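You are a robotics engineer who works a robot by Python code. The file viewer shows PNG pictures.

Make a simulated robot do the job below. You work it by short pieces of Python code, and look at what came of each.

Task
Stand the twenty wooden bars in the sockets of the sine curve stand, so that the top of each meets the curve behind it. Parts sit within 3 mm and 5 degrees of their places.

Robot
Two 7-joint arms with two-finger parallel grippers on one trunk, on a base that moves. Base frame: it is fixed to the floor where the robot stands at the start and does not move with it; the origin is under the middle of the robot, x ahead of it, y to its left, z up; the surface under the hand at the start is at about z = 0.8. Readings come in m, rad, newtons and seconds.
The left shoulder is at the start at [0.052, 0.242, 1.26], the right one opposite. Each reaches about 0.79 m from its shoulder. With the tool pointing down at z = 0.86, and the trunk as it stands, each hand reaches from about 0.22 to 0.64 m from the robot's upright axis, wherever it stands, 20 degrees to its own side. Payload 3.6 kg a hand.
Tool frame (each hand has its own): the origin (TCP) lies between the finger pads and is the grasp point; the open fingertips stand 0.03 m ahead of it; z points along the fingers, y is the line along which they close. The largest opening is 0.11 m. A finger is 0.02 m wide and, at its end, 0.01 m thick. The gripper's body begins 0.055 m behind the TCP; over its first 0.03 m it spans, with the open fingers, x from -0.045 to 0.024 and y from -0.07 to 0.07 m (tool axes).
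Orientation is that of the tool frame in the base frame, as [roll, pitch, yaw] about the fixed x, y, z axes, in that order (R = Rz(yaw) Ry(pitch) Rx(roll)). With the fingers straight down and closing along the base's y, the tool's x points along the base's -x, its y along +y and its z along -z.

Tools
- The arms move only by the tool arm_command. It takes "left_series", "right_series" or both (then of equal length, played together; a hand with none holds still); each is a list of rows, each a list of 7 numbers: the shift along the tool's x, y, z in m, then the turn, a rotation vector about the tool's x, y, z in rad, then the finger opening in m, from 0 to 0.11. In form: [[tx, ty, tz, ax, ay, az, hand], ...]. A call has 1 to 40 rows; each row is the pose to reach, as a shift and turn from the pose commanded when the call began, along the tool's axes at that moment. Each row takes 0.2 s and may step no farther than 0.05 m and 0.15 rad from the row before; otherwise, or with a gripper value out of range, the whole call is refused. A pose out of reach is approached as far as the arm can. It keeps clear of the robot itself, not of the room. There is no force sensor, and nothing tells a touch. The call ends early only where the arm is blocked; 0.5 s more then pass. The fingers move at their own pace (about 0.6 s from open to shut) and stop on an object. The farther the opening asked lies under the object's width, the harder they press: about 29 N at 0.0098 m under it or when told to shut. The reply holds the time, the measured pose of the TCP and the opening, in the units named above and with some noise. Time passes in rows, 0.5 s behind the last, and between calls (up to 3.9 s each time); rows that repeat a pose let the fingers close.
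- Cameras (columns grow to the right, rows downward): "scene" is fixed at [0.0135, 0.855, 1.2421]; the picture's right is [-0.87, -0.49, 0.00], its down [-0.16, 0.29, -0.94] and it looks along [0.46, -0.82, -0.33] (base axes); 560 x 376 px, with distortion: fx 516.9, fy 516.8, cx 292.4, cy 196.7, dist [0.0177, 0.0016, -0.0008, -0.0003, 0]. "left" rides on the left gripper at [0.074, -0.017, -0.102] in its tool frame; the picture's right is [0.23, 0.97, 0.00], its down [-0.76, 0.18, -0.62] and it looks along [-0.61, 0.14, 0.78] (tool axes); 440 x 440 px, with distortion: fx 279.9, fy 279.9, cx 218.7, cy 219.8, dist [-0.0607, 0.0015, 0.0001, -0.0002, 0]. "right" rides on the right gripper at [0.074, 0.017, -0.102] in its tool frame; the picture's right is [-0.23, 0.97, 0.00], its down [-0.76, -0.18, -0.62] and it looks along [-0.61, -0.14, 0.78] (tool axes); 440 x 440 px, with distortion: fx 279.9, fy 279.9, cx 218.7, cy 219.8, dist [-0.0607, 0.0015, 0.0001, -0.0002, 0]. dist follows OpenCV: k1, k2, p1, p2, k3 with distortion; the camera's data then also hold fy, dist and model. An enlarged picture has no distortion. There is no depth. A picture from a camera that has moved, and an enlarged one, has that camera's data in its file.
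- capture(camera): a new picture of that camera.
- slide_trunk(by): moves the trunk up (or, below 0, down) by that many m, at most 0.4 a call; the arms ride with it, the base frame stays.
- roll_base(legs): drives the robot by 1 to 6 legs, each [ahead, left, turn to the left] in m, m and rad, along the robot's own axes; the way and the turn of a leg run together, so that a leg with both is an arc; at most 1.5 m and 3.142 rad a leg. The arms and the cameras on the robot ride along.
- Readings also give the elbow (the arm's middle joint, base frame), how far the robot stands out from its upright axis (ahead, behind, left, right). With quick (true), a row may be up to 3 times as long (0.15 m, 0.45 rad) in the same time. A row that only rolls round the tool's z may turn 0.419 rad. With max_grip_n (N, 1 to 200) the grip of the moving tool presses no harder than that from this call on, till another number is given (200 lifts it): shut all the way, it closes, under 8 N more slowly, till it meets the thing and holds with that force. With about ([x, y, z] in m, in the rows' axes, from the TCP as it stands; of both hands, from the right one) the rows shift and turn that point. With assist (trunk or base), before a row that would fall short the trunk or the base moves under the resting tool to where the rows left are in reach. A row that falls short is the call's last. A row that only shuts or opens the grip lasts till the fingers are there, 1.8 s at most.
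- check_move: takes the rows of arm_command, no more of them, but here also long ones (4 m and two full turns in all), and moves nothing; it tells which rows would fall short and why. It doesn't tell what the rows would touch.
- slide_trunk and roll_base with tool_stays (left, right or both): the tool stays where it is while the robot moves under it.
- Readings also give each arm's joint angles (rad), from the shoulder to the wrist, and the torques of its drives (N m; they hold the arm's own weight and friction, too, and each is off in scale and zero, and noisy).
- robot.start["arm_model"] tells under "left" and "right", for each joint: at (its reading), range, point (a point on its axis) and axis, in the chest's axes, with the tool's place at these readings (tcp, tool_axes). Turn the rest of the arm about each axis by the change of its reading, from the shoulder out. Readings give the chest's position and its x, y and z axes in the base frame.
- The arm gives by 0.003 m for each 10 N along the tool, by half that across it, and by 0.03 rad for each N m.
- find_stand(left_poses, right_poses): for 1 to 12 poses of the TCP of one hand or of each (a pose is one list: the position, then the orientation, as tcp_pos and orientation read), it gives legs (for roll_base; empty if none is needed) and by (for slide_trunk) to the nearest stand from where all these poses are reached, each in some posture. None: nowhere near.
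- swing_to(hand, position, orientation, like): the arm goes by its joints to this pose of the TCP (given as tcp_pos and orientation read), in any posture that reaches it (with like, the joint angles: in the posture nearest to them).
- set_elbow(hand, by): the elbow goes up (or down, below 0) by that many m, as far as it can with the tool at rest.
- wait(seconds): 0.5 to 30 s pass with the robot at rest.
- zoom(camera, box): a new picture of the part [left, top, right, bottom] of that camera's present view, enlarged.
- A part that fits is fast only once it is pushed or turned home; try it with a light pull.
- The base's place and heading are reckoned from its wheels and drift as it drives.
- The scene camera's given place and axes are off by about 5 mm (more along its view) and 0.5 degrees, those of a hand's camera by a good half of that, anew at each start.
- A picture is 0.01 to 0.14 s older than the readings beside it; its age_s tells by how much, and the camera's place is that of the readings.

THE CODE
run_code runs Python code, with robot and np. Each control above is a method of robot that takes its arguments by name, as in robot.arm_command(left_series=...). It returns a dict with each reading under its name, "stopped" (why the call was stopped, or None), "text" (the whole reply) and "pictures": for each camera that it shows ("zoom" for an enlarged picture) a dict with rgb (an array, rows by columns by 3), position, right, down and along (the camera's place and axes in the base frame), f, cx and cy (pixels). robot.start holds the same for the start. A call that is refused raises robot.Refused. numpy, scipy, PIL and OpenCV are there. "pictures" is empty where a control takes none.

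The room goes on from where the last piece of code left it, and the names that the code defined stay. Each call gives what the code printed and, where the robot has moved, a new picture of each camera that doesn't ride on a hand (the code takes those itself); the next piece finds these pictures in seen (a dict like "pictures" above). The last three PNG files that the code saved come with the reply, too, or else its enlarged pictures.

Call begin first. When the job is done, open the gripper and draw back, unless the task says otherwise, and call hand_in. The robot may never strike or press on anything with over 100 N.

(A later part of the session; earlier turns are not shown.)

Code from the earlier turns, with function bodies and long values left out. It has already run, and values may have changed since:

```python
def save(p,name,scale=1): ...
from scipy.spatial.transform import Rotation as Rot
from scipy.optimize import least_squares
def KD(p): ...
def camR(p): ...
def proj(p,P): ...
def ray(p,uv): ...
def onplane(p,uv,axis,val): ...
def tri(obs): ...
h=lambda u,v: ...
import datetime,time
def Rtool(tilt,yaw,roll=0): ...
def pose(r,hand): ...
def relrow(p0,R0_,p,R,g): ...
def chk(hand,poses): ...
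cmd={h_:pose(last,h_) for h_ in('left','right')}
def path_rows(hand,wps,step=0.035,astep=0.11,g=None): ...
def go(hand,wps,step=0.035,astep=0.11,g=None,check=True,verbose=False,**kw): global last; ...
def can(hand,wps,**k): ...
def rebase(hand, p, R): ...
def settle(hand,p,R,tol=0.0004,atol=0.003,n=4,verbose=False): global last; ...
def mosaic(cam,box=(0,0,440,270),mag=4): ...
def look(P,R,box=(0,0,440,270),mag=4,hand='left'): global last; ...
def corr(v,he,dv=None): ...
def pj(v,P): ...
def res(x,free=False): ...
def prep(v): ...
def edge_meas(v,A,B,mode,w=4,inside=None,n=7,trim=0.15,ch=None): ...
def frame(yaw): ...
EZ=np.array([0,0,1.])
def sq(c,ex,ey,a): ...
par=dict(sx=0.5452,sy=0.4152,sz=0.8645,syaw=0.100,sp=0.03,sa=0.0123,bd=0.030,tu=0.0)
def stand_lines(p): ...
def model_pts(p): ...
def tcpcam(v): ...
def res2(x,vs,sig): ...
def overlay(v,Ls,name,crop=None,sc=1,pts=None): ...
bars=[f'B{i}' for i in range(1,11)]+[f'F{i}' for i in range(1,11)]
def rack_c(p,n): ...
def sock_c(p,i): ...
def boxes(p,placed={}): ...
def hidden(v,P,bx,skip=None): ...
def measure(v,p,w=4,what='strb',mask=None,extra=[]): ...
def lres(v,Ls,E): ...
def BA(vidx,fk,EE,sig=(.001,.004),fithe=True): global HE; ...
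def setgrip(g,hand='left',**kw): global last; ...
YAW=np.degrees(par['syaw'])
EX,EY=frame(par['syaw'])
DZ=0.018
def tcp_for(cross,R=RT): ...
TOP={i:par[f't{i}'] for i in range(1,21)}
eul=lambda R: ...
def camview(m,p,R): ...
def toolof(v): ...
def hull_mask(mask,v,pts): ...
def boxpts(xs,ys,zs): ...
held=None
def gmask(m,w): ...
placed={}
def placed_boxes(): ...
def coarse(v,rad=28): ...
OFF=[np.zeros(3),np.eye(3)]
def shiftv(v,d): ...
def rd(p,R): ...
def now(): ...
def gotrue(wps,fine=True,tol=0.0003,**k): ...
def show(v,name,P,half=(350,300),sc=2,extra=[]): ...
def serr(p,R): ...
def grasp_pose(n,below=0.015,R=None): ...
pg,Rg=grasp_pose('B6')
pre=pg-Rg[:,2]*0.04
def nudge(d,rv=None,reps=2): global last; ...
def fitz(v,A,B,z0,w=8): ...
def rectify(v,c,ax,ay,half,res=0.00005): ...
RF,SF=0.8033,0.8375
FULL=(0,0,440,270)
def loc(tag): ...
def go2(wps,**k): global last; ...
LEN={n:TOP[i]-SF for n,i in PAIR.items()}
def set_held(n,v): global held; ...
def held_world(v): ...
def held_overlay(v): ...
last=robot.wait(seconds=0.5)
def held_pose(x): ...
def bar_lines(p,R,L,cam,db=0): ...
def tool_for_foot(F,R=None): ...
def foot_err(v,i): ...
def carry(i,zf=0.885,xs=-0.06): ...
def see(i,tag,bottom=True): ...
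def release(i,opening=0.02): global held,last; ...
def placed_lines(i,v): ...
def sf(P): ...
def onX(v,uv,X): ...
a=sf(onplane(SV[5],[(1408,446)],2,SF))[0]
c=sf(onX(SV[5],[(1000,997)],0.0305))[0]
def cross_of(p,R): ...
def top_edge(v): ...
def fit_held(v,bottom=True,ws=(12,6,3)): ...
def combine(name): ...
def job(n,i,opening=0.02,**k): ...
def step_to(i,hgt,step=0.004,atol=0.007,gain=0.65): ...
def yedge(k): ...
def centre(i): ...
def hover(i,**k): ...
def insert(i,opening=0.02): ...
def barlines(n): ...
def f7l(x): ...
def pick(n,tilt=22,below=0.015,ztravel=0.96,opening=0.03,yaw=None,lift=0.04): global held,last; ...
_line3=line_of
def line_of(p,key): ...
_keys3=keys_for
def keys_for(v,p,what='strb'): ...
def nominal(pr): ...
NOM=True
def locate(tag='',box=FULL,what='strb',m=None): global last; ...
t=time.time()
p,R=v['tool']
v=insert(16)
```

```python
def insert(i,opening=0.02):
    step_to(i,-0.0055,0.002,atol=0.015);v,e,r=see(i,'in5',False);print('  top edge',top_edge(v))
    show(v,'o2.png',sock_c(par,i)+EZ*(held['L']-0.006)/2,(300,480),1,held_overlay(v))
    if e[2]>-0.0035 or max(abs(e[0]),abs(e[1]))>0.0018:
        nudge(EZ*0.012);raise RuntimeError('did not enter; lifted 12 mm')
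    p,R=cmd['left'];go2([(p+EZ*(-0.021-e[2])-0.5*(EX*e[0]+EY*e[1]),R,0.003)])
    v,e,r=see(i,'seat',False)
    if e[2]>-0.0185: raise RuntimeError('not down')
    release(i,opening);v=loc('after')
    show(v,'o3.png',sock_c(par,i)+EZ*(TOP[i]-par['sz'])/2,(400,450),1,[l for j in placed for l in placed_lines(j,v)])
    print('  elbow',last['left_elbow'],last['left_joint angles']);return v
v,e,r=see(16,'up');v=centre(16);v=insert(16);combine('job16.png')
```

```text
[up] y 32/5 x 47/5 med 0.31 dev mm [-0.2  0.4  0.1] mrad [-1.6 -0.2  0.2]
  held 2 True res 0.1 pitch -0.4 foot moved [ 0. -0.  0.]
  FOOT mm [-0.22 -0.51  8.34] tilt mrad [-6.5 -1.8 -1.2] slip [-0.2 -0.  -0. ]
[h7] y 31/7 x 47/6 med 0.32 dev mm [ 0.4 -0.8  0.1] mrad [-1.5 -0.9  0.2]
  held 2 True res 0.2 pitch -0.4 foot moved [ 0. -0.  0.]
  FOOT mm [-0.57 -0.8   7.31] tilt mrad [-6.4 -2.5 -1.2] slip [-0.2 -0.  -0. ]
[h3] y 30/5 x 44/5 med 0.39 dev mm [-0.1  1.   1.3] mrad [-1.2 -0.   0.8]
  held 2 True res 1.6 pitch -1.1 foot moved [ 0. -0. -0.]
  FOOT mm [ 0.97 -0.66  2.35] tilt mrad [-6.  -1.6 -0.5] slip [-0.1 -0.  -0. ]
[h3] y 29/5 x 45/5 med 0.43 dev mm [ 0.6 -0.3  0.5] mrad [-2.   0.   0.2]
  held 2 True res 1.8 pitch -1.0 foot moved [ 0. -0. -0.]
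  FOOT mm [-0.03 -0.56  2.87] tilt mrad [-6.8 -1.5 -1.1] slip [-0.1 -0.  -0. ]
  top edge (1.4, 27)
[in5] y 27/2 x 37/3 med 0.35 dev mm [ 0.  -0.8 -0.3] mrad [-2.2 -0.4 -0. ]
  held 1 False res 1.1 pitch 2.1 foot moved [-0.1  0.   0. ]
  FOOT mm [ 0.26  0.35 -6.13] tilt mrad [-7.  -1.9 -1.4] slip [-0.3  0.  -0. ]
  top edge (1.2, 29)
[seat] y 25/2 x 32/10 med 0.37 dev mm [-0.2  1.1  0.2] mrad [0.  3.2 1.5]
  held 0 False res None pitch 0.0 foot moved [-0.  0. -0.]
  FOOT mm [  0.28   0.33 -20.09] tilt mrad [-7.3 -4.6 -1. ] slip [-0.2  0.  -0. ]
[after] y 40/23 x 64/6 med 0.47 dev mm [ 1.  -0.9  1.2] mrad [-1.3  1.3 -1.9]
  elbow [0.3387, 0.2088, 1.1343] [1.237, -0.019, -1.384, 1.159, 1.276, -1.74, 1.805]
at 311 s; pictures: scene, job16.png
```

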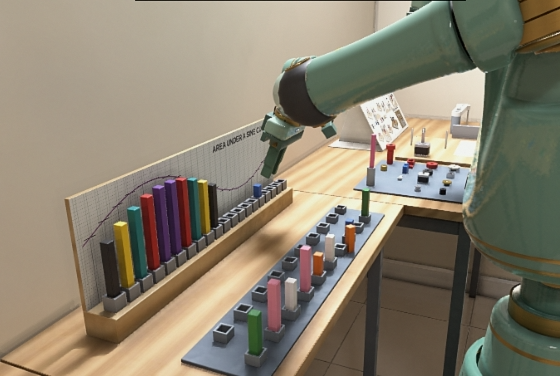

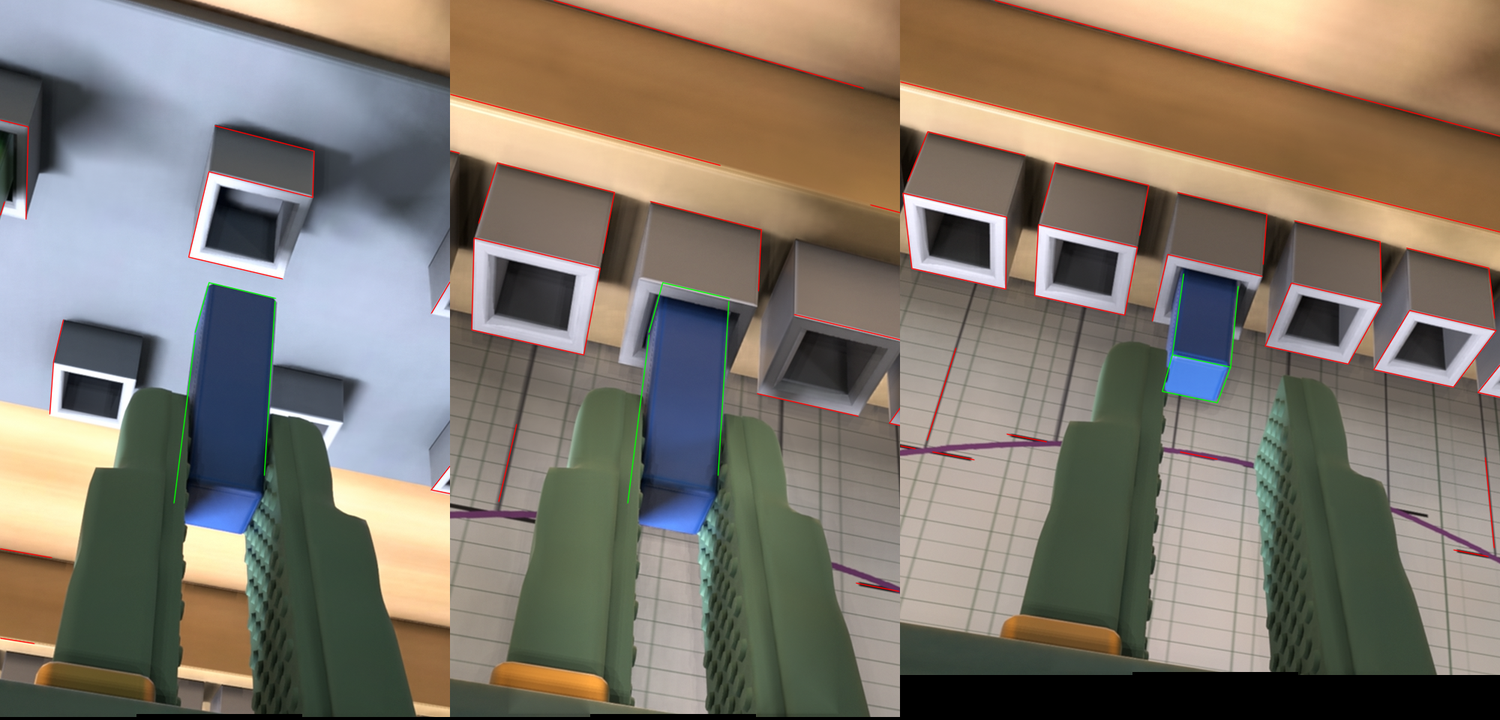

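```python
yaw7=np.degrees(par['F7r'])-90;print(yaw7)
Rg=Rtool(22,yaw7);pg=tcp_for([par['F7x'],par['F7y'],RF+LEN['F7']-0.008],Rg);pre=pg-Rg[:,2]*0.033
p,R=cmd['left'];p=p-EX*0.05;a=p.copy();a[2]=0.96;c=pre.copy();c[2]=0.96
go2([(p,R,0.025),(a,R,0.025)]);go2([(c,Rg,0.025),(pre+[0,0,0.002],Rg,0.02),(pre,Rg)],g=0.028)
v=loc('pre F7');print(serr(pre,Rg),last['left_joint angles'])
overlay(v,[line_of(par,k) for k in v['E']]+barlines('F7'),'o.png')
```

```text
-28.194611985918193
[pre F7] y 26/9 x 24/17 med 0.45 dev mm [ 0.1  0.4 -1.6] mrad [ 0.9 -0.   0.6]
(array([-0.15,  0.15, -2.54]), array([ 5.6, -3. , -3. ])) [0.976, 0.436, -1.588, 2.133, 1.089, -1.806, 1.744]
at 315 s; pictures: scene, o.png
```

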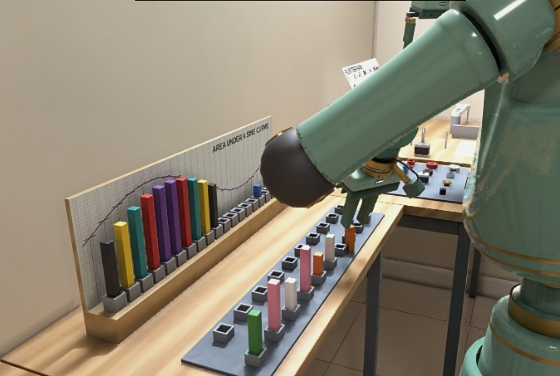

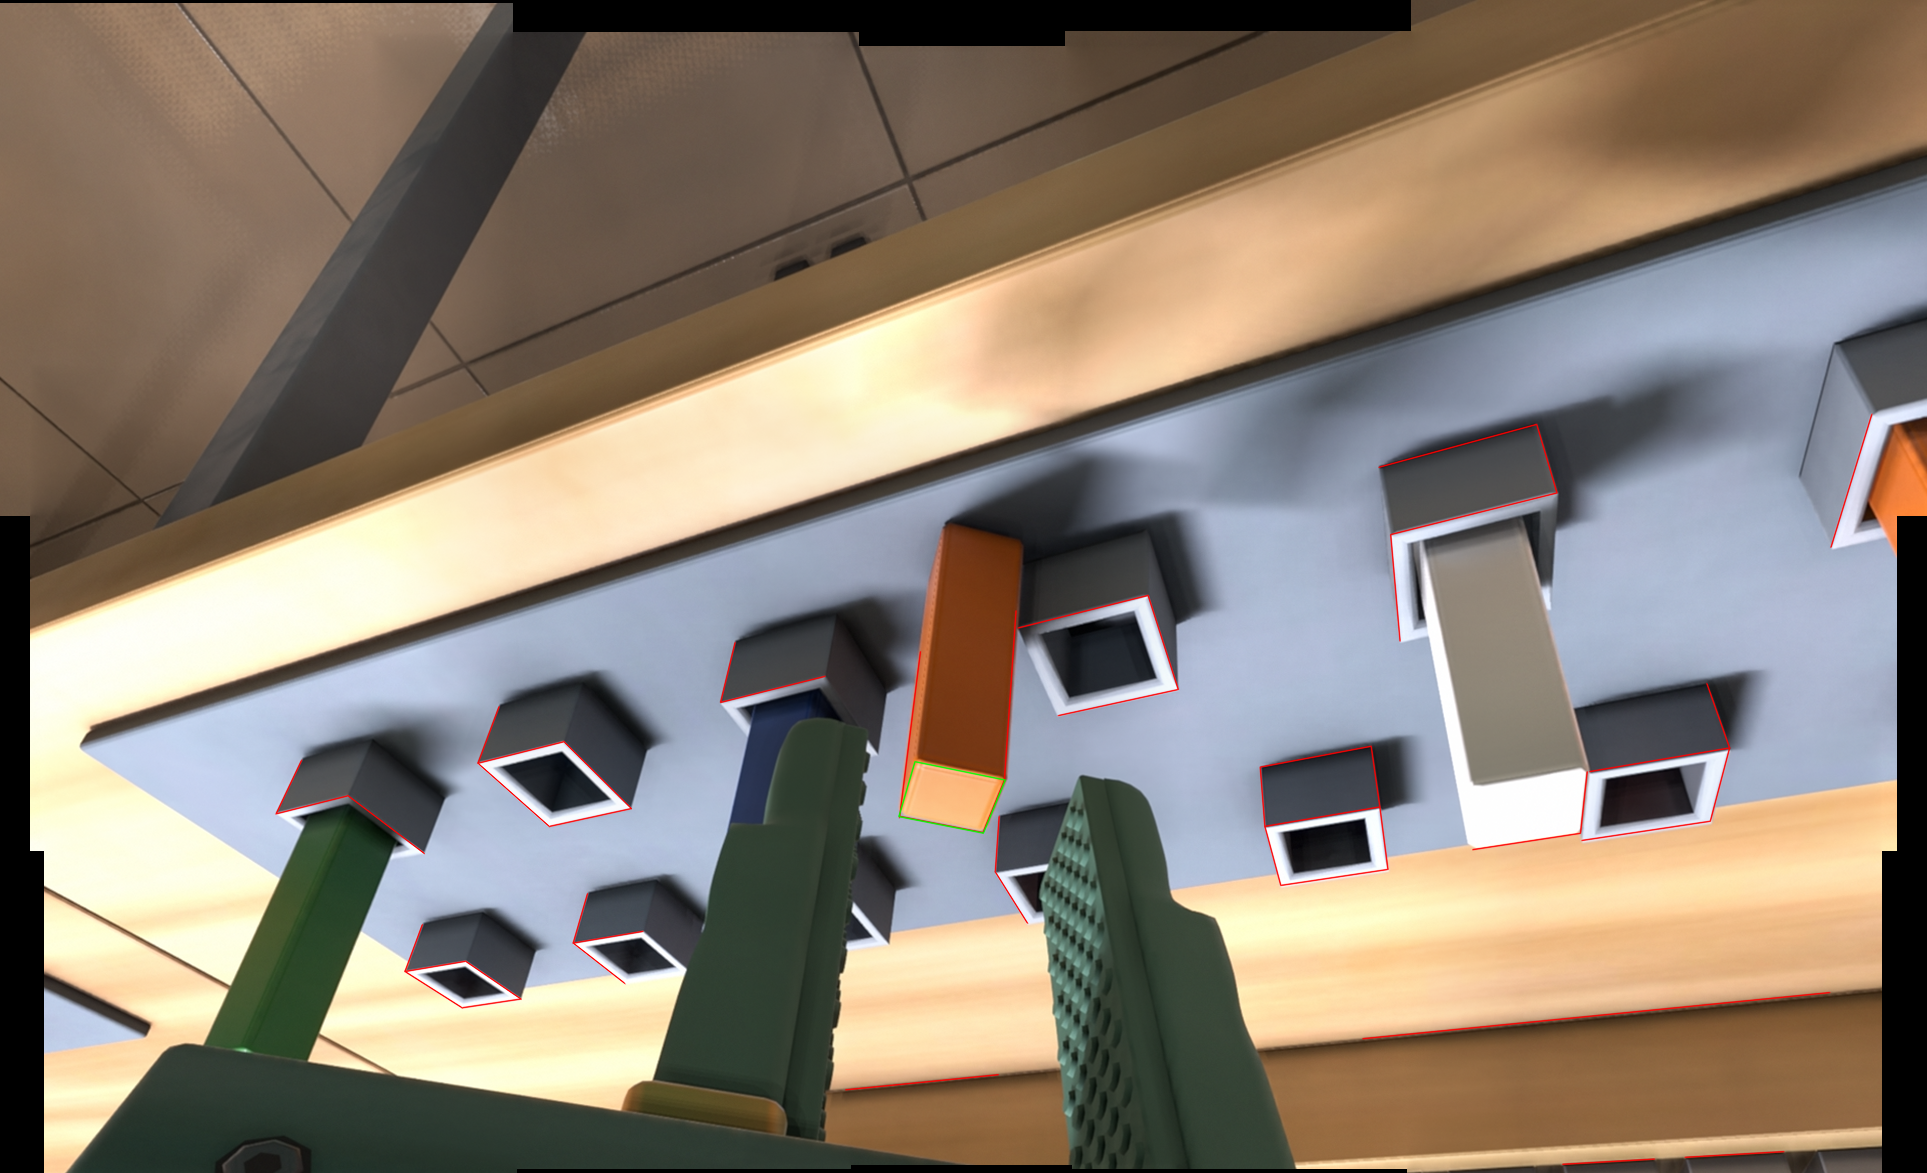

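```python
def grasp(n,pg,Rg,lift=0.04):
    global last
    go2([(pg+[0,0,0.003],Rg,0.008),(pg,Rg)])
    for k in range(3):
        v=loc('at');e,r=serr(pg,Rg);print('  grasp err',e,r);et=Rg.T@(v['tool'][0]-pg)*1e3
        if abs(et[1])<0.8 and abs(et[0])<1.5 and abs(et[2])<1.5: break
        if k<2: go2([(pg+0.25*(v['tool'][0]-pg),v['tool'][1] if np.linalg.norm(r)<12 else Rg)])
    setgrip(0.0,max_grip_n=12);last=robot.wait(seconds=0.5);w=last['left_gripper_width'];print('  width',w)
    if not 0.012<w<0.0155: raise RuntimeError('odd width')
    v=loc('closed');set_held(n,v)
    p,R=v['tool'];go2([(p+[0,0,0.018],R,0.0045),(p+[0,0,lift],R,0.008)])
    v=loc('lifted');fit_held(v)
    show(v,'o1.png',held_world(v)[0]-EZ*held['L']/2,(300,480),1,held_overlay(v))
    if np.linalg.norm(held['moved'])>0.002 or 'b0' not in held['E']: raise RuntimeError('bar sits oddly')
    return v
v=grasp('F7',pg,Rg);print(last['left_elbow']);v=hover(14);v=insert(14);combine('job14.png')
```

```text
[at] y 17/7 x 14/10 med 0.46 dev mm [ 0.1 -0.1  1.3] mrad [ 0.5  1.6 -0. ]
  grasp err [-0.11 -0.19  1.01] [-4.7  0.8 -3.4]
  width 0.0133
[closed] y 18/7 x 15/12 med 0.37 dev mm [ 0.1 -0.1  1.2] mrad [2.5 0.2 1.2]
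Traceback (most recent call last):
  File "code47", line 17, in <module>
    v=grasp('F7',pg,Rg);print(last['left_elbow']);v=hover(14);v=insert(14);combine('job14.png')
  File "code47", line 11, in grasp
    v=loc('closed');set_held(n,v)
  File "code24", line 7, in loc
    overlay(v,[line_of(par,k) for k in v['E']],'bad.png');raise RuntimeError('poor localisation')
                                                          ^^^^^^^^^^^^^^^^^^^^^^^^^^^^^^^^^^^^^^^
RuntimeError: poor localisation
at 318 s; pictures: scene, bad.png
```

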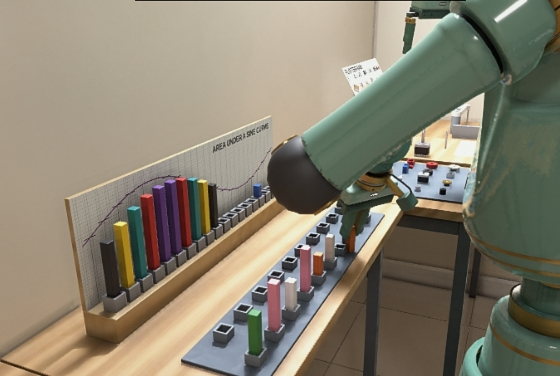

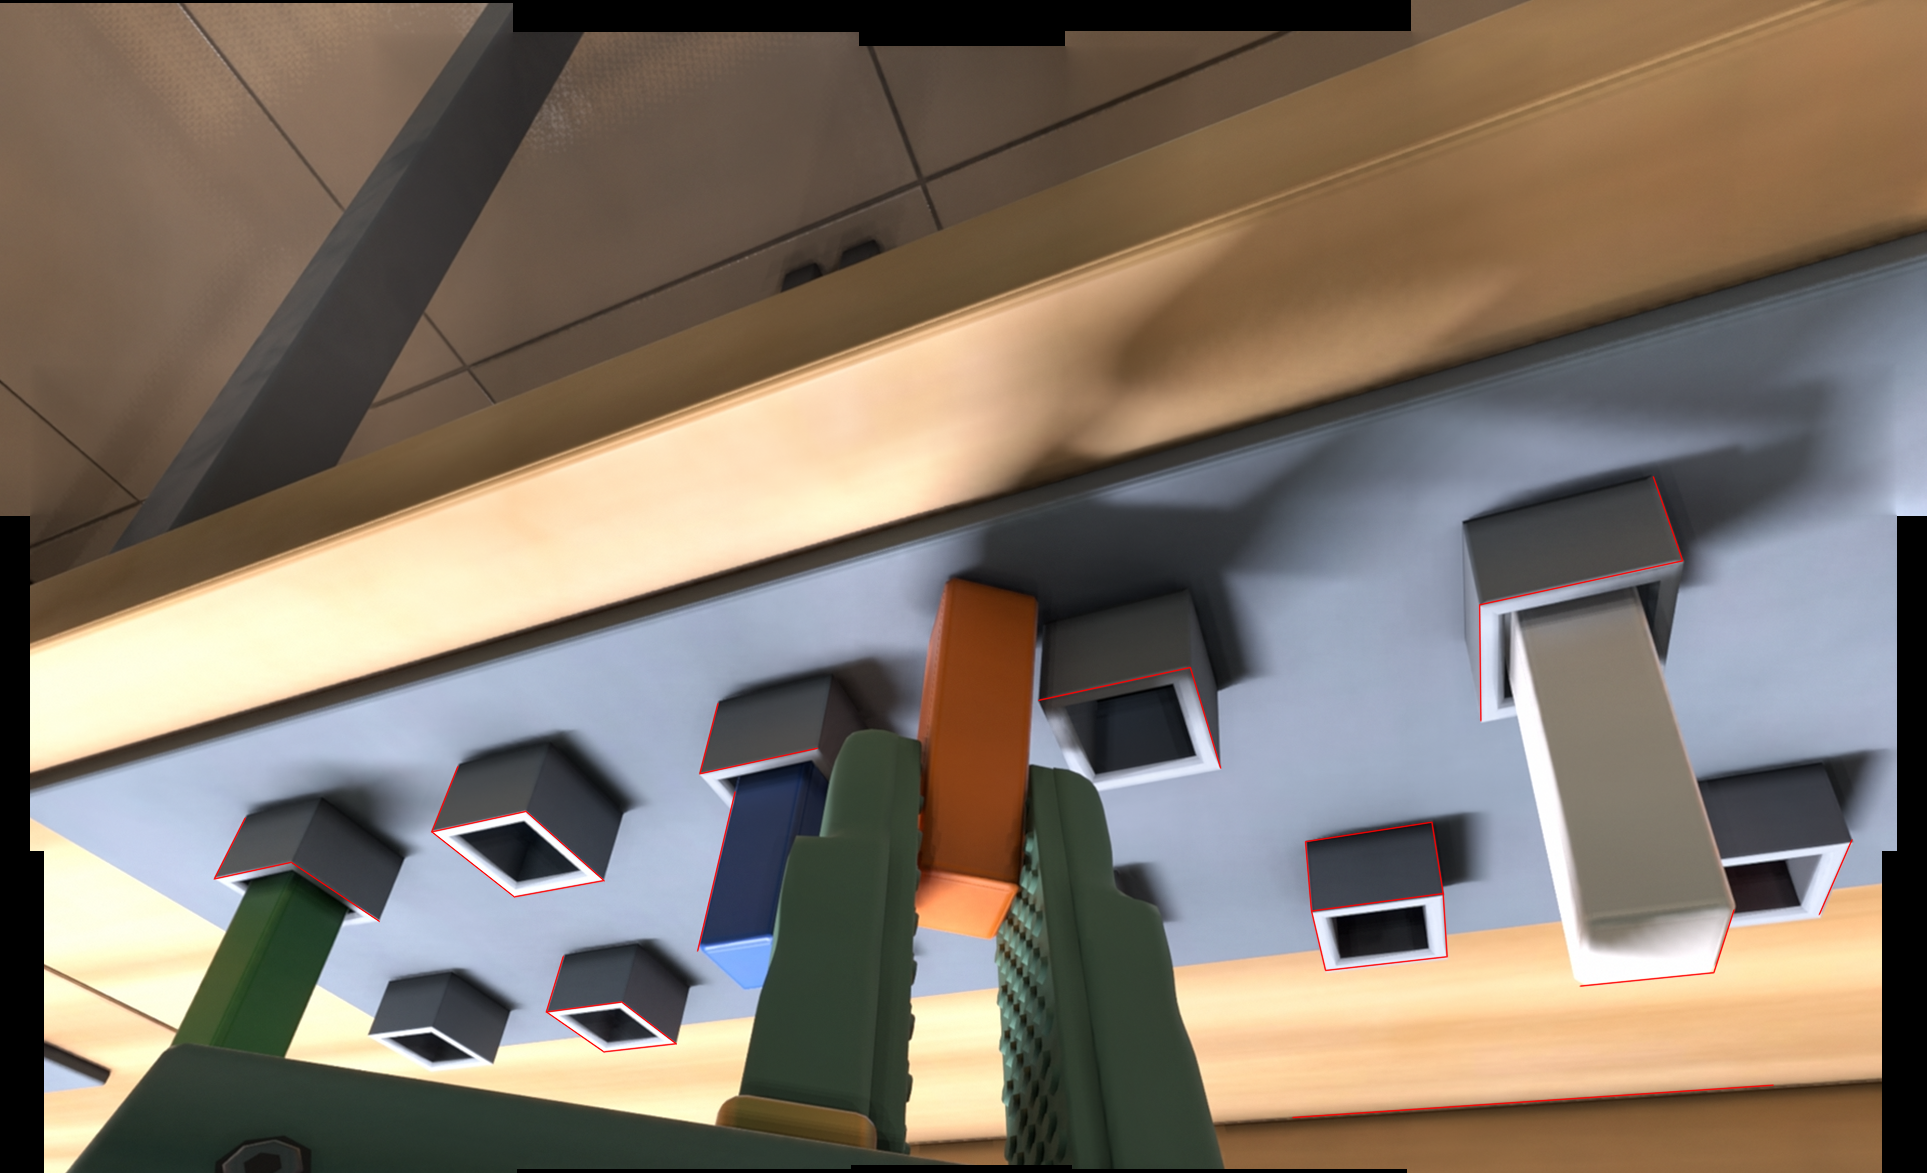

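```python
def locate(tag='',box=FULL,what='strb',m=None):
    global last
    if m is None: m=mosaic('left',box);prep(m);m['mask']=gmask(m,last['left_gripper_width'])
    pr,Rr=pose(last,'left');op,oR=nominal(pr) if NOM else (OFF[0],OFF[1]);v0=camview(m,pr+op,oR@Rr)
    sig=np.array([.002]*3+[.004]*3)
    def refine(d,ws):
        for w in ws:
            E=measure(shiftv(v0,d),par,w,what,extra=placed_boxes());Ls={k:line_of(par,k) for k in E}
            s=least_squares(lambda x:np.r_[lres(shiftv(v0,x),Ls,E),x/sig*0.7],d,loss='cauchy',f_scale=max(0.8,w/5),x_scale=[.001]*3+[.004]*3);d=s.x
        r_=abs(s.fun[:-6]).reshape(-1,2).max(1)
        return d,E,r_,sum(yedge(k) and q<2 for k,q in zip(E,r_)),sum((not yedge(k)) and q<2 for k,q in zip(E,r_))
    cands=[];up=np.cross(v0['along'],EY);up/=np.linalg.norm(up)
    for dy,du in[(a,b) for a in(-2,0,2) for b in(-2,0,2)]+[(-4,0),(4,0),(0,4),(0,-4)]:
        dd,_,_,n1,n2=refine(np.r_[(EY*dy+up*du)*1e-3,0,0,0],(9,5,3));cands.append((n1,n2,dd))
    best=max(cands,key=lambda c:c[0]+c[1]);P0=v0['position']+v0['along']*0.17
    far=lambda c:np.abs(pj(shiftv(v0,c[2]),P0)-pj(shiftv(v0,best[2]),P0))[0]
    rival=max([c[0] for c in cands if far(c)[0]>8],default=0);rival2=max([c[0]+c[1] for c in cands if far(c)[1]>8],default=0)
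    d,E,r_,ny,nx=refine(best[2],(5,4,3))
    v=shiftv(v0,d);p,R=toolof(v);v['E']=E
    dev=p-pr-op;devr=Rot.from_matrix(R@(oR@Rr).T).as_rotvec()
    v['ok']=len(E)>=16 and np.median(r_)<1.0 and ny>=7 and ny>1.3*rival and nx+ny>1.25*rival2 and abs(dev).max()<0.0035 and abs(devr).max()<0.012
    if v['ok']: OFF[0]=p-pr;OFF[1]=R@Rr.T
    print(f"[{tag}] y {ny}/{rival} all {nx+ny}/{rival2} med {np.median(r_):.2f} dev mm {np.round(dev*1e3,1)} mrad {np.round(devr*1e3,1)}")
    v['tool']=(p,R);return v
def liftout(n,lift=0.04):
    v=loc('closed');set_held(n,v)
    p,R=v['tool'];go2([(p+[0,0,0.018],R,0.0045),(p+[0,0,lift],R,0.008)])
    v=loc('lifted');fit_held(v)
    show(v,'o1.png',held_world(v)[0]-EZ*held['L']/2,(300,480),1,held_overlay(v))
    if np.linalg.norm(held['moved'])>0.002 or 'b0' not in held['E']: raise RuntimeError('bar sits oddly')
    return v
v=liftout('F7');print(last['left_elbow']);v=hover(14);v=insert(14);combine('job14.png')
```

```text
[closed] y 18/7 all 32/24 med 0.39 dev mm [ 0.1 -0.1  1.2] mrad [2.4 0.  1.2]
[lifted] y 28/11 all 52/34 med 0.45 dev mm [-0.5 -0.2 -0.2] mrad [ 0.9  2.7 -0.5]
  held 3 True res 2.4 pitch 1.4 foot moved [-0.1 -0.  -0. ]
[0.2853, 0.3424, 1.0807]
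[h14] y 31/3 all 75/29 med 0.40 dev mm [-0.1 -0.4  0.5] mrad [-0.1  0.8  1.1]
  held 3 True res 2.8 pitch 5.2 foot moved [-0.2 -0.  -0. ]
  FOOT mm [ 0.59  0.4  14.79] tilt mrad [-1.1  7.8 -0.8] slip [-0.2  0.  -0. ]
[h7] y 30/5 all 68/32 med 0.49 dev mm [0.8 0.9 0. ] mrad [-1.1 -0.1 -0.7]
  held 3 True res 2.9 pitch 7.3 foot moved [-0.3 -0.  -0.1]
  FOOT mm [0.03 0.68 6.59] tilt mrad [ 2.6  0.  -0.6] slip [-0.3  0.  -0. ]
[h3] y 29/4 all 66/31 med 0.52 dev mm [0.5 0.2 0.3] mrad [ 0.1  0.9 -0.2]
  held 3 True res 2.6 pitch 7.5 foot moved [-0.4 -0.  -0.1]
  FOOT mm [-0.62 -0.42  2.55] tilt mrad [ 2.1  0.9 -0.9] slip [-0.3  0.  -0. ]
  top edge (-2.6, 33)
[in5] y 27/6 all 61/30 med 0.48 dev mm [0.1 0.7 0.3] mrad [ 0.3  3.5 -1. ]
  held 1 False res 1.1 pitch 2.3 foot moved [-0.1  0.   0. ]
  FOOT mm [ 0.6   0.31 -5.13] tilt mrad [ 3.5  2.5 -0.3] slip [-0.  0.  0.]
  top edge (-2.6, 51)
[seat] y 24/4 all 51/29 med 0.61 dev mm [-0.1  0.   0.5] mrad [-0.1  4.7 -0.2]
  held 0 False res None pitch 0.0 foot moved [-0.  0. -0.]
  FOOT mm [  0.5    0.37 -21.43] tilt mrad [3.2 3.7 0.5] slip [0.1 0.  0. ]
[after] y 36/5 all 99/25 med 0.45 dev mm [ 0.5 -0.1  1.4] mrad [-0.2  2.5 -0.6]
  elbow [0.3277, 0.2643, 1.1093] [1.141, 0.164, -1.281, 1.393, 1.241, -1.845, 1.82]
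at 331 s; pictures: scene, job14.png
```

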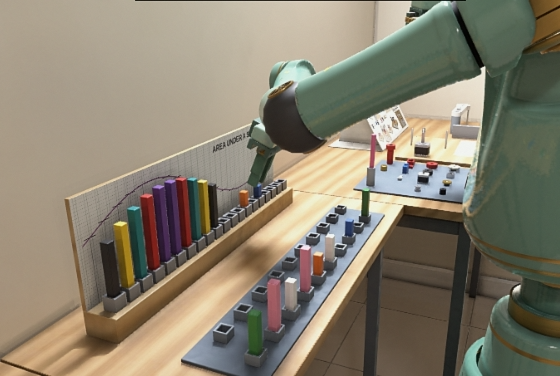

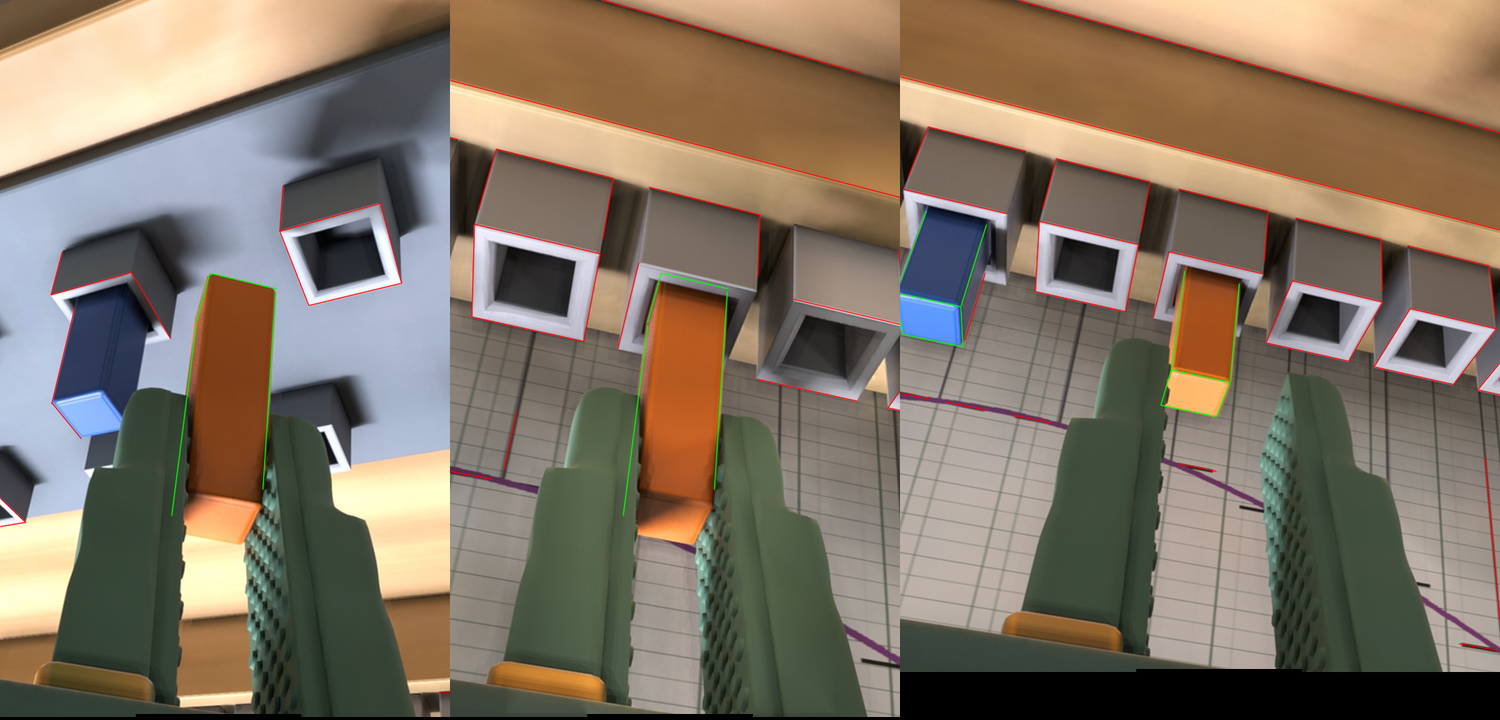

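```python
v=job('F8',15,opening=0.019,below=0.005)
v=job('F3',13,below=0.012,ztravel=0.95)
```

```text
===== F8 -> 15
[pre F8] y 29/8 all 51/27 med 0.50 dev mm [-0.6 -0.7 -1.1] mrad [-0.4  0.7 -1. ]
[at] y 21/7 all 39/18 med 0.60 dev mm [-0.   0.6 -0.1] mrad [ 2.4  2.8 -1.3]
  grasp err [ 0.22 -0.43 -0.49] [-3.8  8.1 -2.1]
  width 0.0134
[closed] y 23/7 all 41/13 med 0.48 dev mm [-0.3  0.3 -0.9] mrad [-0.7  3.4 -0.8]
[lifted] y 29/10 all 61/31 med 0.43 dev mm [-0.4 -0.6 -1.2] mrad [-0.8  0.2 -0.1]
  held 3 True res 1.1 pitch 11.9 foot moved [-0.5 -0.  -0.1]
[h14] y 32/6 all 78/29 med 0.36 dev mm [ 0.1 -0.7  1.2] mrad [ 0.5  0.2 -2.1]
  held 3 True res 1.5 pitch 20.7 foot moved [-0.9 -0.  -0.1]
  FOOT mm [-0.65  1.09 15.23] tilt mrad [ 1.5  9.  -1.2] slip [-0.4 -0.  -0.1]
[h7] y 30/9 all 71/34 med 0.42 dev mm [-0.   0.8  0. ] mrad [-1.9 -0.1 -0.7]
  held 1 True res 0.1 pitch 16.1 foot moved [-0.7 -0.  -0.1]
  FOOT mm [0.14 0.32 6.  ] tilt mrad [-3.   0.1  0.4] slip [-0.2  0.  -0. ]
[h3] y 28/11 all 68/19 med 0.38 dev mm [ 0.3  0.1 -1.7] mrad [-0.5  3.8 -0.2]
  held 2 True res 2.2 pitch 15.6 foot moved [-0.7 -0.  -0.1]
  FOOT mm [ 0.64 -0.01  3.57] tilt mrad [-3.  -0.2  0.2] slip [-0.2 -0.  -0. ]
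  top edge (-2.2, 32)
[in5] y 29/3 all 63/23 med 0.36 dev mm [1.1 0.6 0.7] mrad [ 0.9  3.3 -0.3]
  held 1 False res 1.4 pitch 2.7 foot moved [-0.1  0.   0. ]
  FOOT mm [-0.07  0.31 -6.1 ] tilt mrad [-3.6 -0.9 -0.8] slip [0.4 0.  0.1]
  top edge (-2.1, 58)
[seat] y 25/2 all 57/24 med 0.45 dev mm [0.5 0.2 0.5] mrad [-1.9  1.7 -0.3]
  held 0 False res None pitch -0.0 foot moved [0. 0. 0.]
  FOOT mm [  0.42   0.28 -20.89] tilt mrad [-3.7  0.8 -0.6] slip [0.5 0.  0.1]
[after] y 36/4 all 98/38 med 0.42 dev mm [-0.3  1.7  1.4] mrad [-0.   1.3 -2.7]
  elbow [0.3295, 0.2362, 1.1115] [1.155, 0.07, -1.29, 1.285, 1.216, -1.813, 1.801]
===== F3 -> 13
Traceback (most recent call last):
  File "code49", line 3, in <module>
    v=job('F3',13,below=0.012,ztravel=0.95)
  File "code34", line 10, in job
    print('=====',n,'->',i);pick(n,**k);hover(i);v=insert(i,opening);combine(f'job{i}.png');return v
                            ~~~~^^^^^^^
  File "code41", line 18, in pick
    go2(wp+[(a,R,0.025)]);go2([(b,Rtool(tilt,YAW)),(c,Rg,0.025),(pre+[0,0,0.002],Rg,0.02),(pre,Rg)],g=opening)
                          ~~~^^^^^^^^^^^^^^^^^^^^^^^^^^^^^^^^^^^^^^^^^^^^^^^^^^^^^^^^^^^^^^^^^^^^^^^^^^^^^^^^^
  File "code24", line 18, in go2
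    if 'every row is in reach' not in t: raise RuntimeError(t)
                                         ^^^^^^^^^^^^^^^^^^^^^
RuntimeError: left hand would fall short: row 16, 17 (row 16: joint 4 at its end (1 is at the shoulder); short by 0.013 m and 0.0 rad; another posture of the arm reaches the last pose; with assist the robot looks for a place from which the rows are in reach)
at 354 s; pictures: scene, job15.png
```

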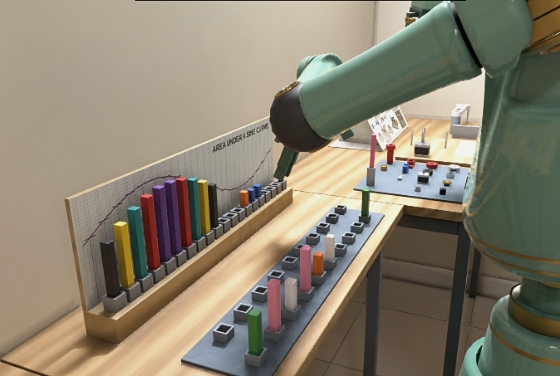

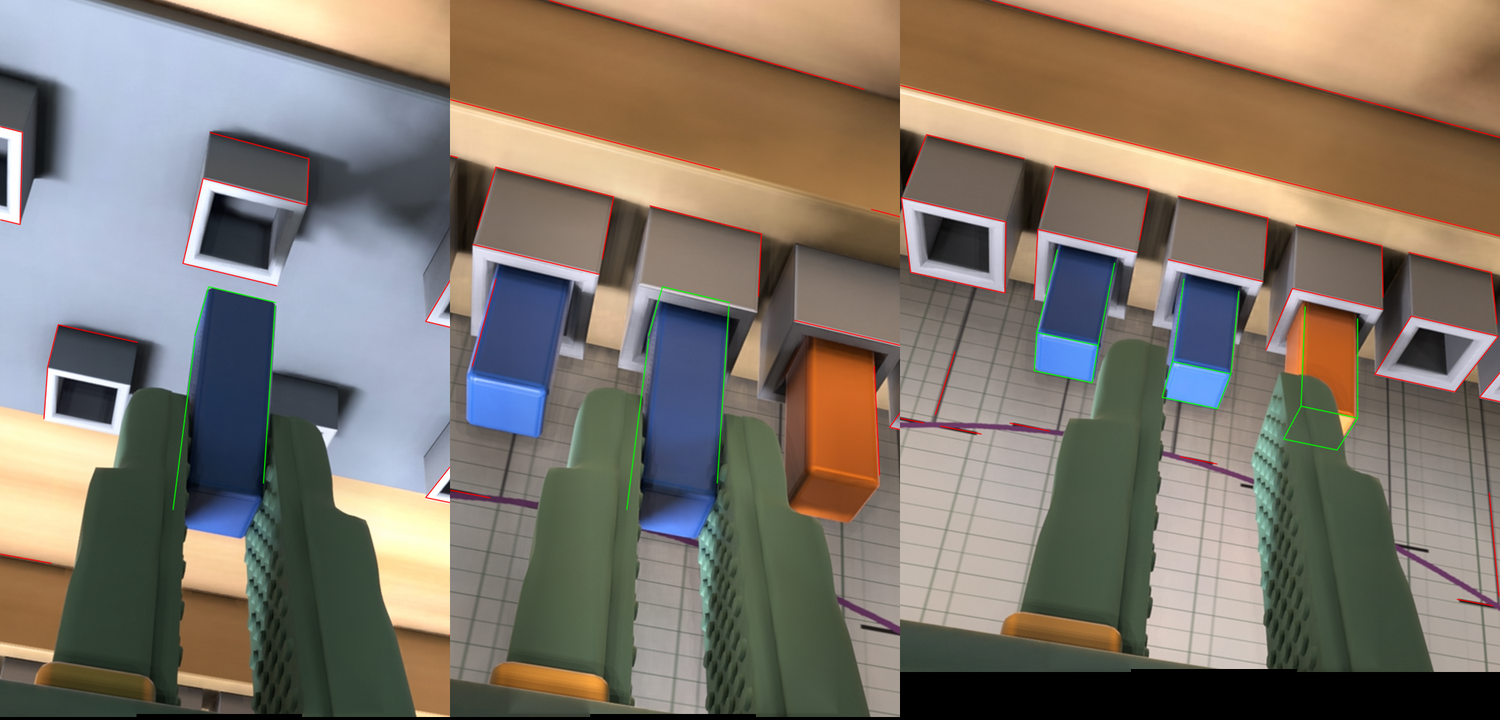

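```python
def plan_check(n,i,tilt,below,lift=0.03):
    Rg=Rtool(tilt,YAW);pg=tcp_for([par[n+'x'],par[n+'y'],RF+LEN[n]-below],Rg);pre=pg-Rg[:,2]*(0.022+below)
    p,R=cmd['left'];b=pre+EX*0.1
    c=sock_c(par,i);c[2]=TOP[i]-below;pp=tcp_for(c,Rg)
    w=[(b,Rg),(pre,Rg),(pg,Rg),(pg+EZ*lift,Rg),(pg+EZ*lift+EX*0.1,Rg),(pp+EZ*0.047-EX*0.06,Rg),(pp+EZ*0.047,Rg),(pp,Rg)]
    return robot.check_move(left_series=[[float(x) for x in relrow(p,R,q,Q,0.03)] for q,Q in w])['text'][:210]
for a in(('F3',13,22,0.012),('F1',12,22,0.013),('F2',11,30,0.006),('F2',11,35,0.006),('F5',17,22,0.008),('F5',17,30,0.008),('F6',18,22,0.012),('F6',18,30,0.012),('F6',18,35,0.012),('F10',19,35,0.013),('F10',19,45,0.013),('F4',20,45,0.013)):
    print(a,plan_check(*a))
print(last['left_joint angles'],last['left_elbow'])
```

```text
('F3', 13, 22, 0.012) every row is in reach
('F1', 12, 22, 0.013) every row is in reach
('F2', 11, 30, 0.006) every row is in reach
('F2', 11, 35, 0.006) left hand would fall short: row 2 (row 2: joint 4 at its end (1 is at the shoulder); short by 0.008 m and 0.0 rad; another posture of the arm reaches the last pose; with assist the robot looks for a place from 
('F5', 17, 22, 0.008) every row is in reach
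('F5', 17, 30, 0.008) every row is in reach
('F6', 18, 22, 0.012) left hand would fall short: row 8 (row 8: joint 2 at its end (1 is at the shoulder); short by 0.008 m and 0.0 rad; the last pose is in reach with the trunk moved by -0.15 m; with assist the robot looks for a pl
('F6', 18, 30, 0.012) every row is in reach
('F6', 18, 35, 0.012) every row is in reach
('F10', 19, 35, 0.013) left hand would fall short: row 8 (row 8: joint 2 at its end (1 is at the shoulder); short by 0.026 m and 0.0 rad; the last pose is in reach with the trunk moved by -0.1 m; with assist the robot looks for a pla
('F10', 19, 45, 0.013) every row is in reach
('F4', 20, 45, 0.013) left hand would fall short: row 7, 8 (row 7: joint 2 at its end (1 is at the shoulder); short by 0.041 m and 0.0 rad; the last pose is in reach with the trunk moved by -0.15 m; with assist the robot looks for a
[1.14, 0.112, -1.321, 1.491, 1.292, -1.967, 2.0] [0.3253, 0.2506, 1.1059]
at 354 s; pictures: scene
```

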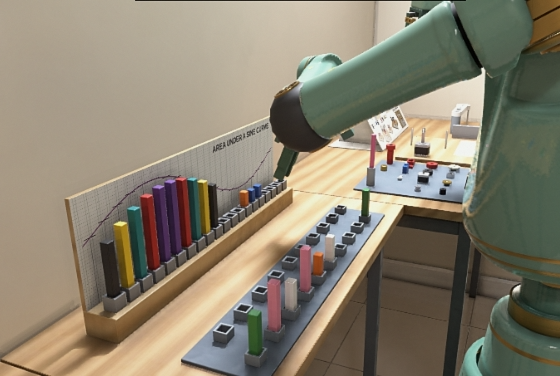

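```python
def pick(n,tilt=22,below=0.012,opening=0.03,lift=0.03):
    Rg=Rtool(tilt,YAW)
    pg=tcp_for([par[n+'x'],par[n+'y'],RF+LEN[n]-below],Rg);pre=pg-Rg[:,2]*((0.03-DZ)+0.012+below/np.cos(np.radians(tilt)))
    p,R=cmd['left'];X=sf(cross_of(p,R))[0][0];wp=[]
    if X>-0.085: p=p+EX*(-0.085-X);wp.append((p,R,0.025))
    a=p.copy();a[2]=0.95
    b=a+EY*((pre-a)@EY);c=pre+EX*0.06
    go2(wp+[(a,R,0.025)]);go2([(b,Rg),(c,Rg,0.025),(pre+EX*0.002,Rg,0.02),(pre,Rg)],g=opening)
    v=loc('pre '+n)
    return grasp(n,pg,Rg,lift)
def carry(i,zf=0.883,xs=-0.06):
    p,R=cmd['left'];F=p+R@(held['p']-held['R'][:,2]*held['L']);c=sock_c(par,i)
    F1=F+EX*0.04+EZ*0.005;F2=F+EX*((c-F)@EX+xs-0.02);F2[2]=zf;F3=c+EX*xs;F3[2]=zf;F4=c.copy();F4[2]=zf;F5=c+EZ*0.014
    go2([tool_for_foot(F1)+(0.02,),tool_for_foot(F2)+(0.025,),tool_for_foot(F3)+(0.03,),tool_for_foot(F3+EX*0.002),tool_for_foot(F4)+(0.015,),tool_for_foot(F4-EZ*0.002),tool_for_foot(F5)+(0.005,)])
v=job('F3',13,below=0.012)
v=job('F1',12,below=0.013)
```

```text
===== F3 -> 13
[pre F3] y 29/8 all 46/25 med 0.56 dev mm [-0.9 -1.1  0.4] mrad [ 0.2  1.2 -0.2]
[at] y 14/5 all 24/16 med 0.49 dev mm [-1.3  0.  -0.1] mrad [ 0.3 -1.3 -0.2]
  grasp err [-0.74  0.03 -1.15] [1.3 0.3 0.1]
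  width 0.0138
[closed] y 14/5 all 21/17 med 0.54 dev mm [ 0.2 -0.6  0.3] mrad [ 1.5 -2.3  0.3]
Traceback (most recent call last):
  File "code34", line 10, in job
    print('=====',n,'->',i);pick(n,**k);hover(i);v=insert(i,opening);combine(f'job{i}.png');return v
                            ~~~~^^^^^^^
  File "code51", line 11, in pick
    return grasp(n,pg,Rg,lift)
  File "code47", line 11, in grasp
    v=loc('closed');set_held(n,v)
  File "code24", line 7, in loc
    overlay(v,[line_of(par,k) for k in v['E']],'bad.png');raise RuntimeError('poor localisation')
                                                          ^^^^^^^^^^^^^^^^^^^^^^^^^^^^^^^^^^^^^^^
RuntimeError: poor localisation
at 362 s; pictures: scene, bad.png
```

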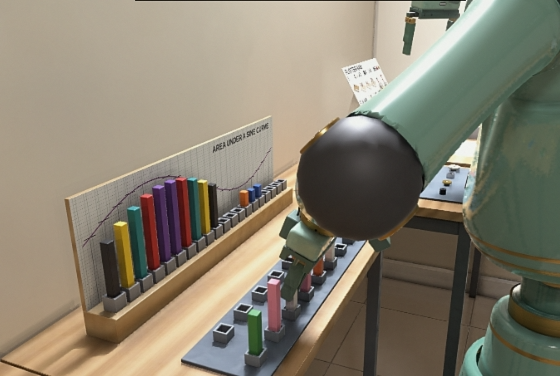

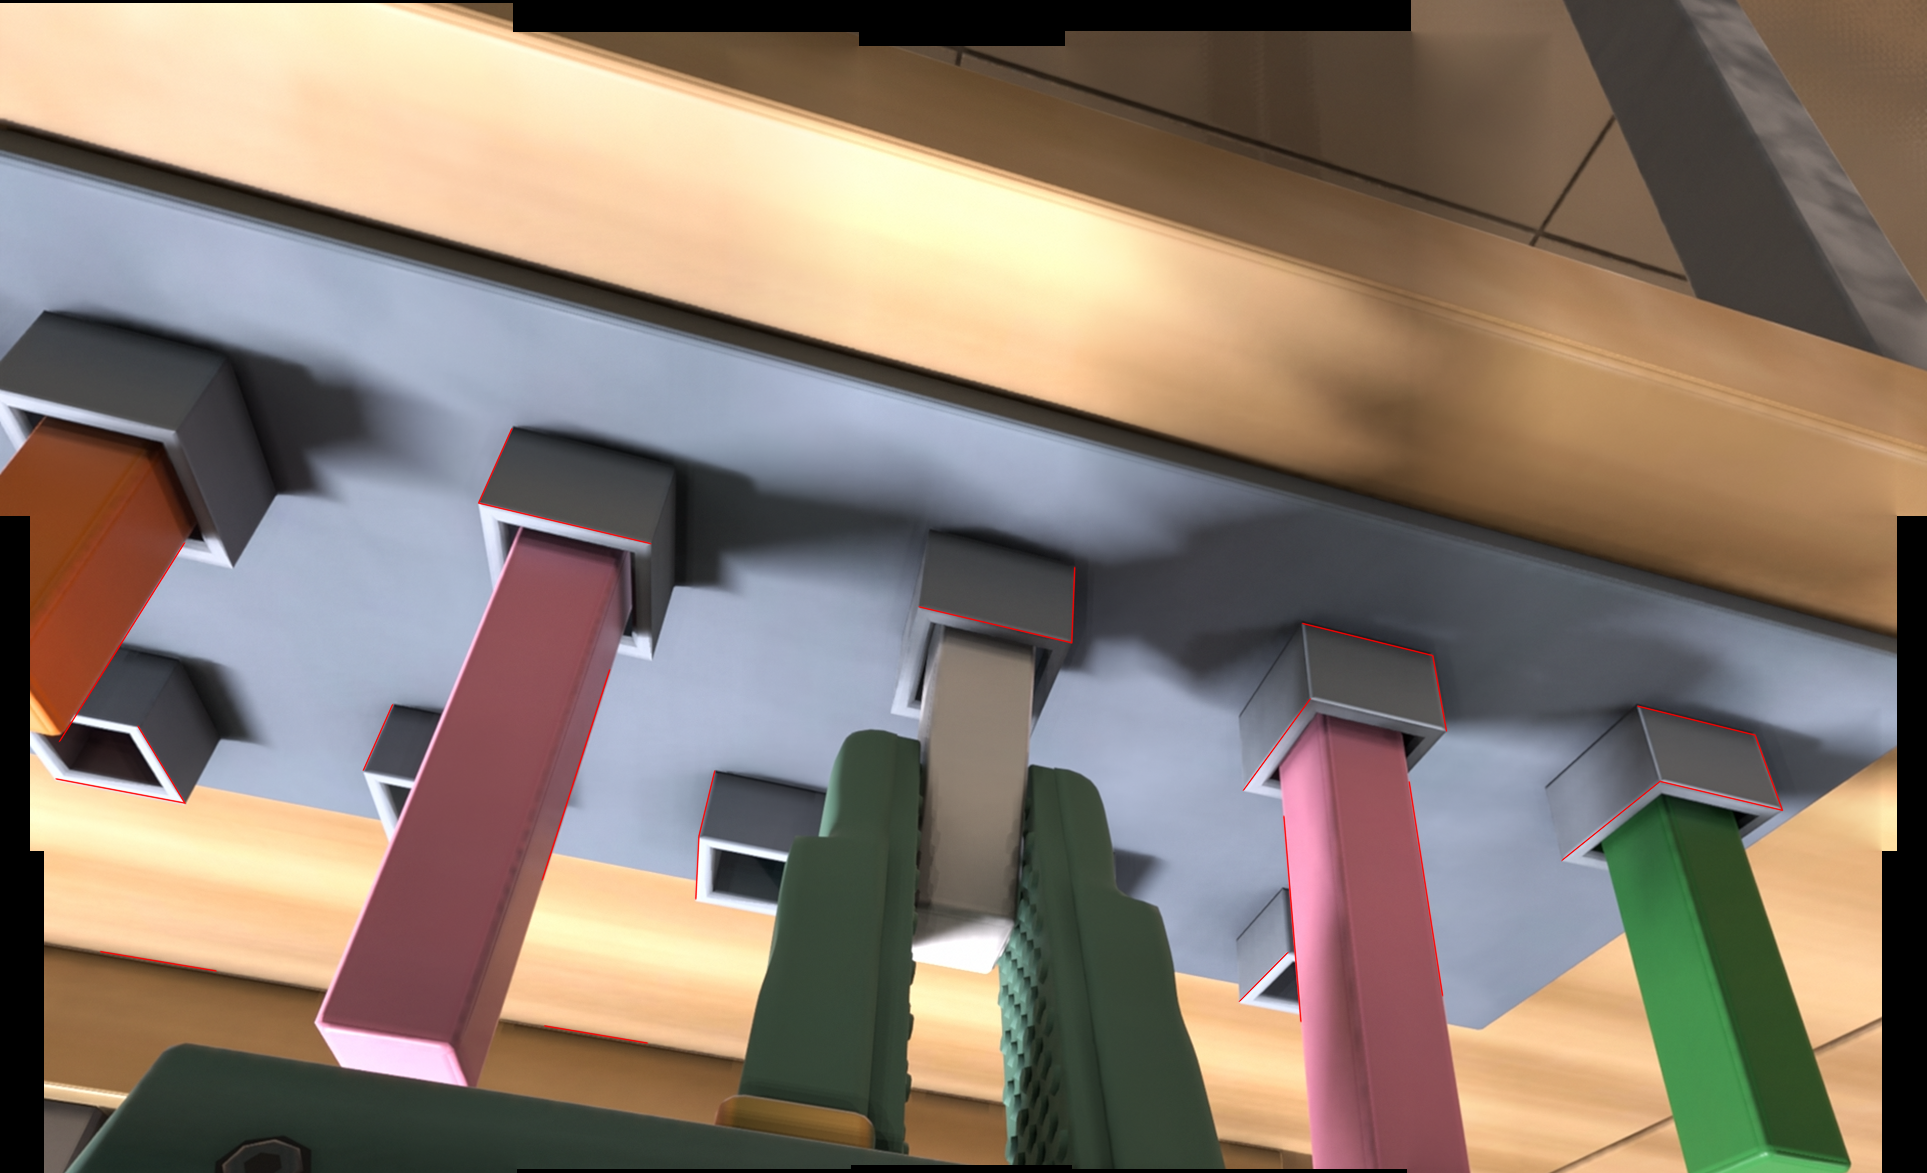

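```python
def loc(tag):
    v=locate(tag,box=FULL)
    if not v['ok'] and tag in('closed','at') and len(v['E'])>=12 and np.linalg.norm(v['tool'][0]-cmd['left'][0])<(0.0012 if tag=='closed' else 0.002): v['ok']=True
    if not v['ok']:
        overlay(v,[line_of(par,k) for k in v['E']],'bad.png');raise RuntimeError('poor localisation')
    rebase('left',*v['tool']);return v
print(last['left_elbow'],last['left_joint angles'])
v=liftout('F3',0.03);v=hover(13);v=insert(13);combine('job13.png')
```

```text
[0.1417, 0.5109, 1.1209] [0.628, 1.117, -1.29, 2.306, 0.873, -1.545, 1.857]
[closed] y 14/5 all 21/15 med 0.53 dev mm [ 0.2 -0.6  0.3] mrad [ 1.4 -2.3  0.2]
[lifted] y 27/5 all 46/24 med 0.60 dev mm [-0.3 -0.8 -0.2] mrad [ 0.7 -0.6 -1.1]
  held 4 True res 2.4 pitch 14.0 foot moved [-0.8 -0.  -0.1]
[h14] y 25/3 all 62/26 med 0.46 dev mm [ 0.3 -0.7 -1. ] mrad [1.  2.7 0.7]
  held 4 True res 2.2 pitch 15.1 foot moved [-0.8 -0.  -0.1]
  FOOT mm [ 0.32 -1.02 12.57] tilt mrad [ 0.1 10.5 -4.1] slip [-0.1  0.   0. ]
[h7] y 24/8 all 61/35 med 0.53 dev mm [ 1.6 -1.2  0.4] mrad [ 0.4  2.6 -0.6]
  held 4 True res 2.6 pitch 15.1 foot moved [-0.8 -0.  -0.1]
  FOOT mm [-0.57  0.74  6.8 ] tilt mrad [4.3 2.4 5.6] slip [-0.1  0.   0. ]
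[h3] y 25/5 all 61/37 med 0.57 dev mm [ 0.7 -0.2 -0.1] mrad [-0.3  4.5 -0.5]
  held 4 True res 2.6 pitch 15.2 foot moved [-0.8 -0.  -0.1]
  FOOT mm [0.48 0.02 3.49] tilt mrad [-3.7 -0.6 -3.5] slip [-0.1  0.   0. ]
  top edge (-3.4, 63)
[in5] y 20/3 all 47/33 med 0.47 dev mm [ 0.6  0.3 -0.2] mrad [1.5 2.4 0.7]
  held 2 False res 1.7 pitch 4.5 foot moved [-0.2  0.   0. ]
  FOOT mm [ 0.63 -0.09 -5.76] tilt mrad [-4.   3.1 -3.1] slip [0.5 0.  0.1]
  top edge (-3.6, 82)
[seat] y 20/2 all 43/28 med 0.49 dev mm [0.7 1.3 0.6] mrad [-0.6  4.8 -1.5]
  held 0 False res None pitch -0.0 foot moved [-0. -0.  0.]
  FOOT mm [  0.56   0.23 -21.23] tilt mrad [-6.7  1.7 -3.8] slip [0.8 0.  0.1]
[after] y 28/2 all 86/26 med 0.45 dev mm [0.6 0.  0.1] mrad [ 0.5  1.4 -2.3]
  elbow [0.3167, 0.2973, 1.1053] [1.127, 0.264, -1.26, 1.504, 1.251, -1.855, 1.812]
at 376 s; pictures: scene, job13.png
```

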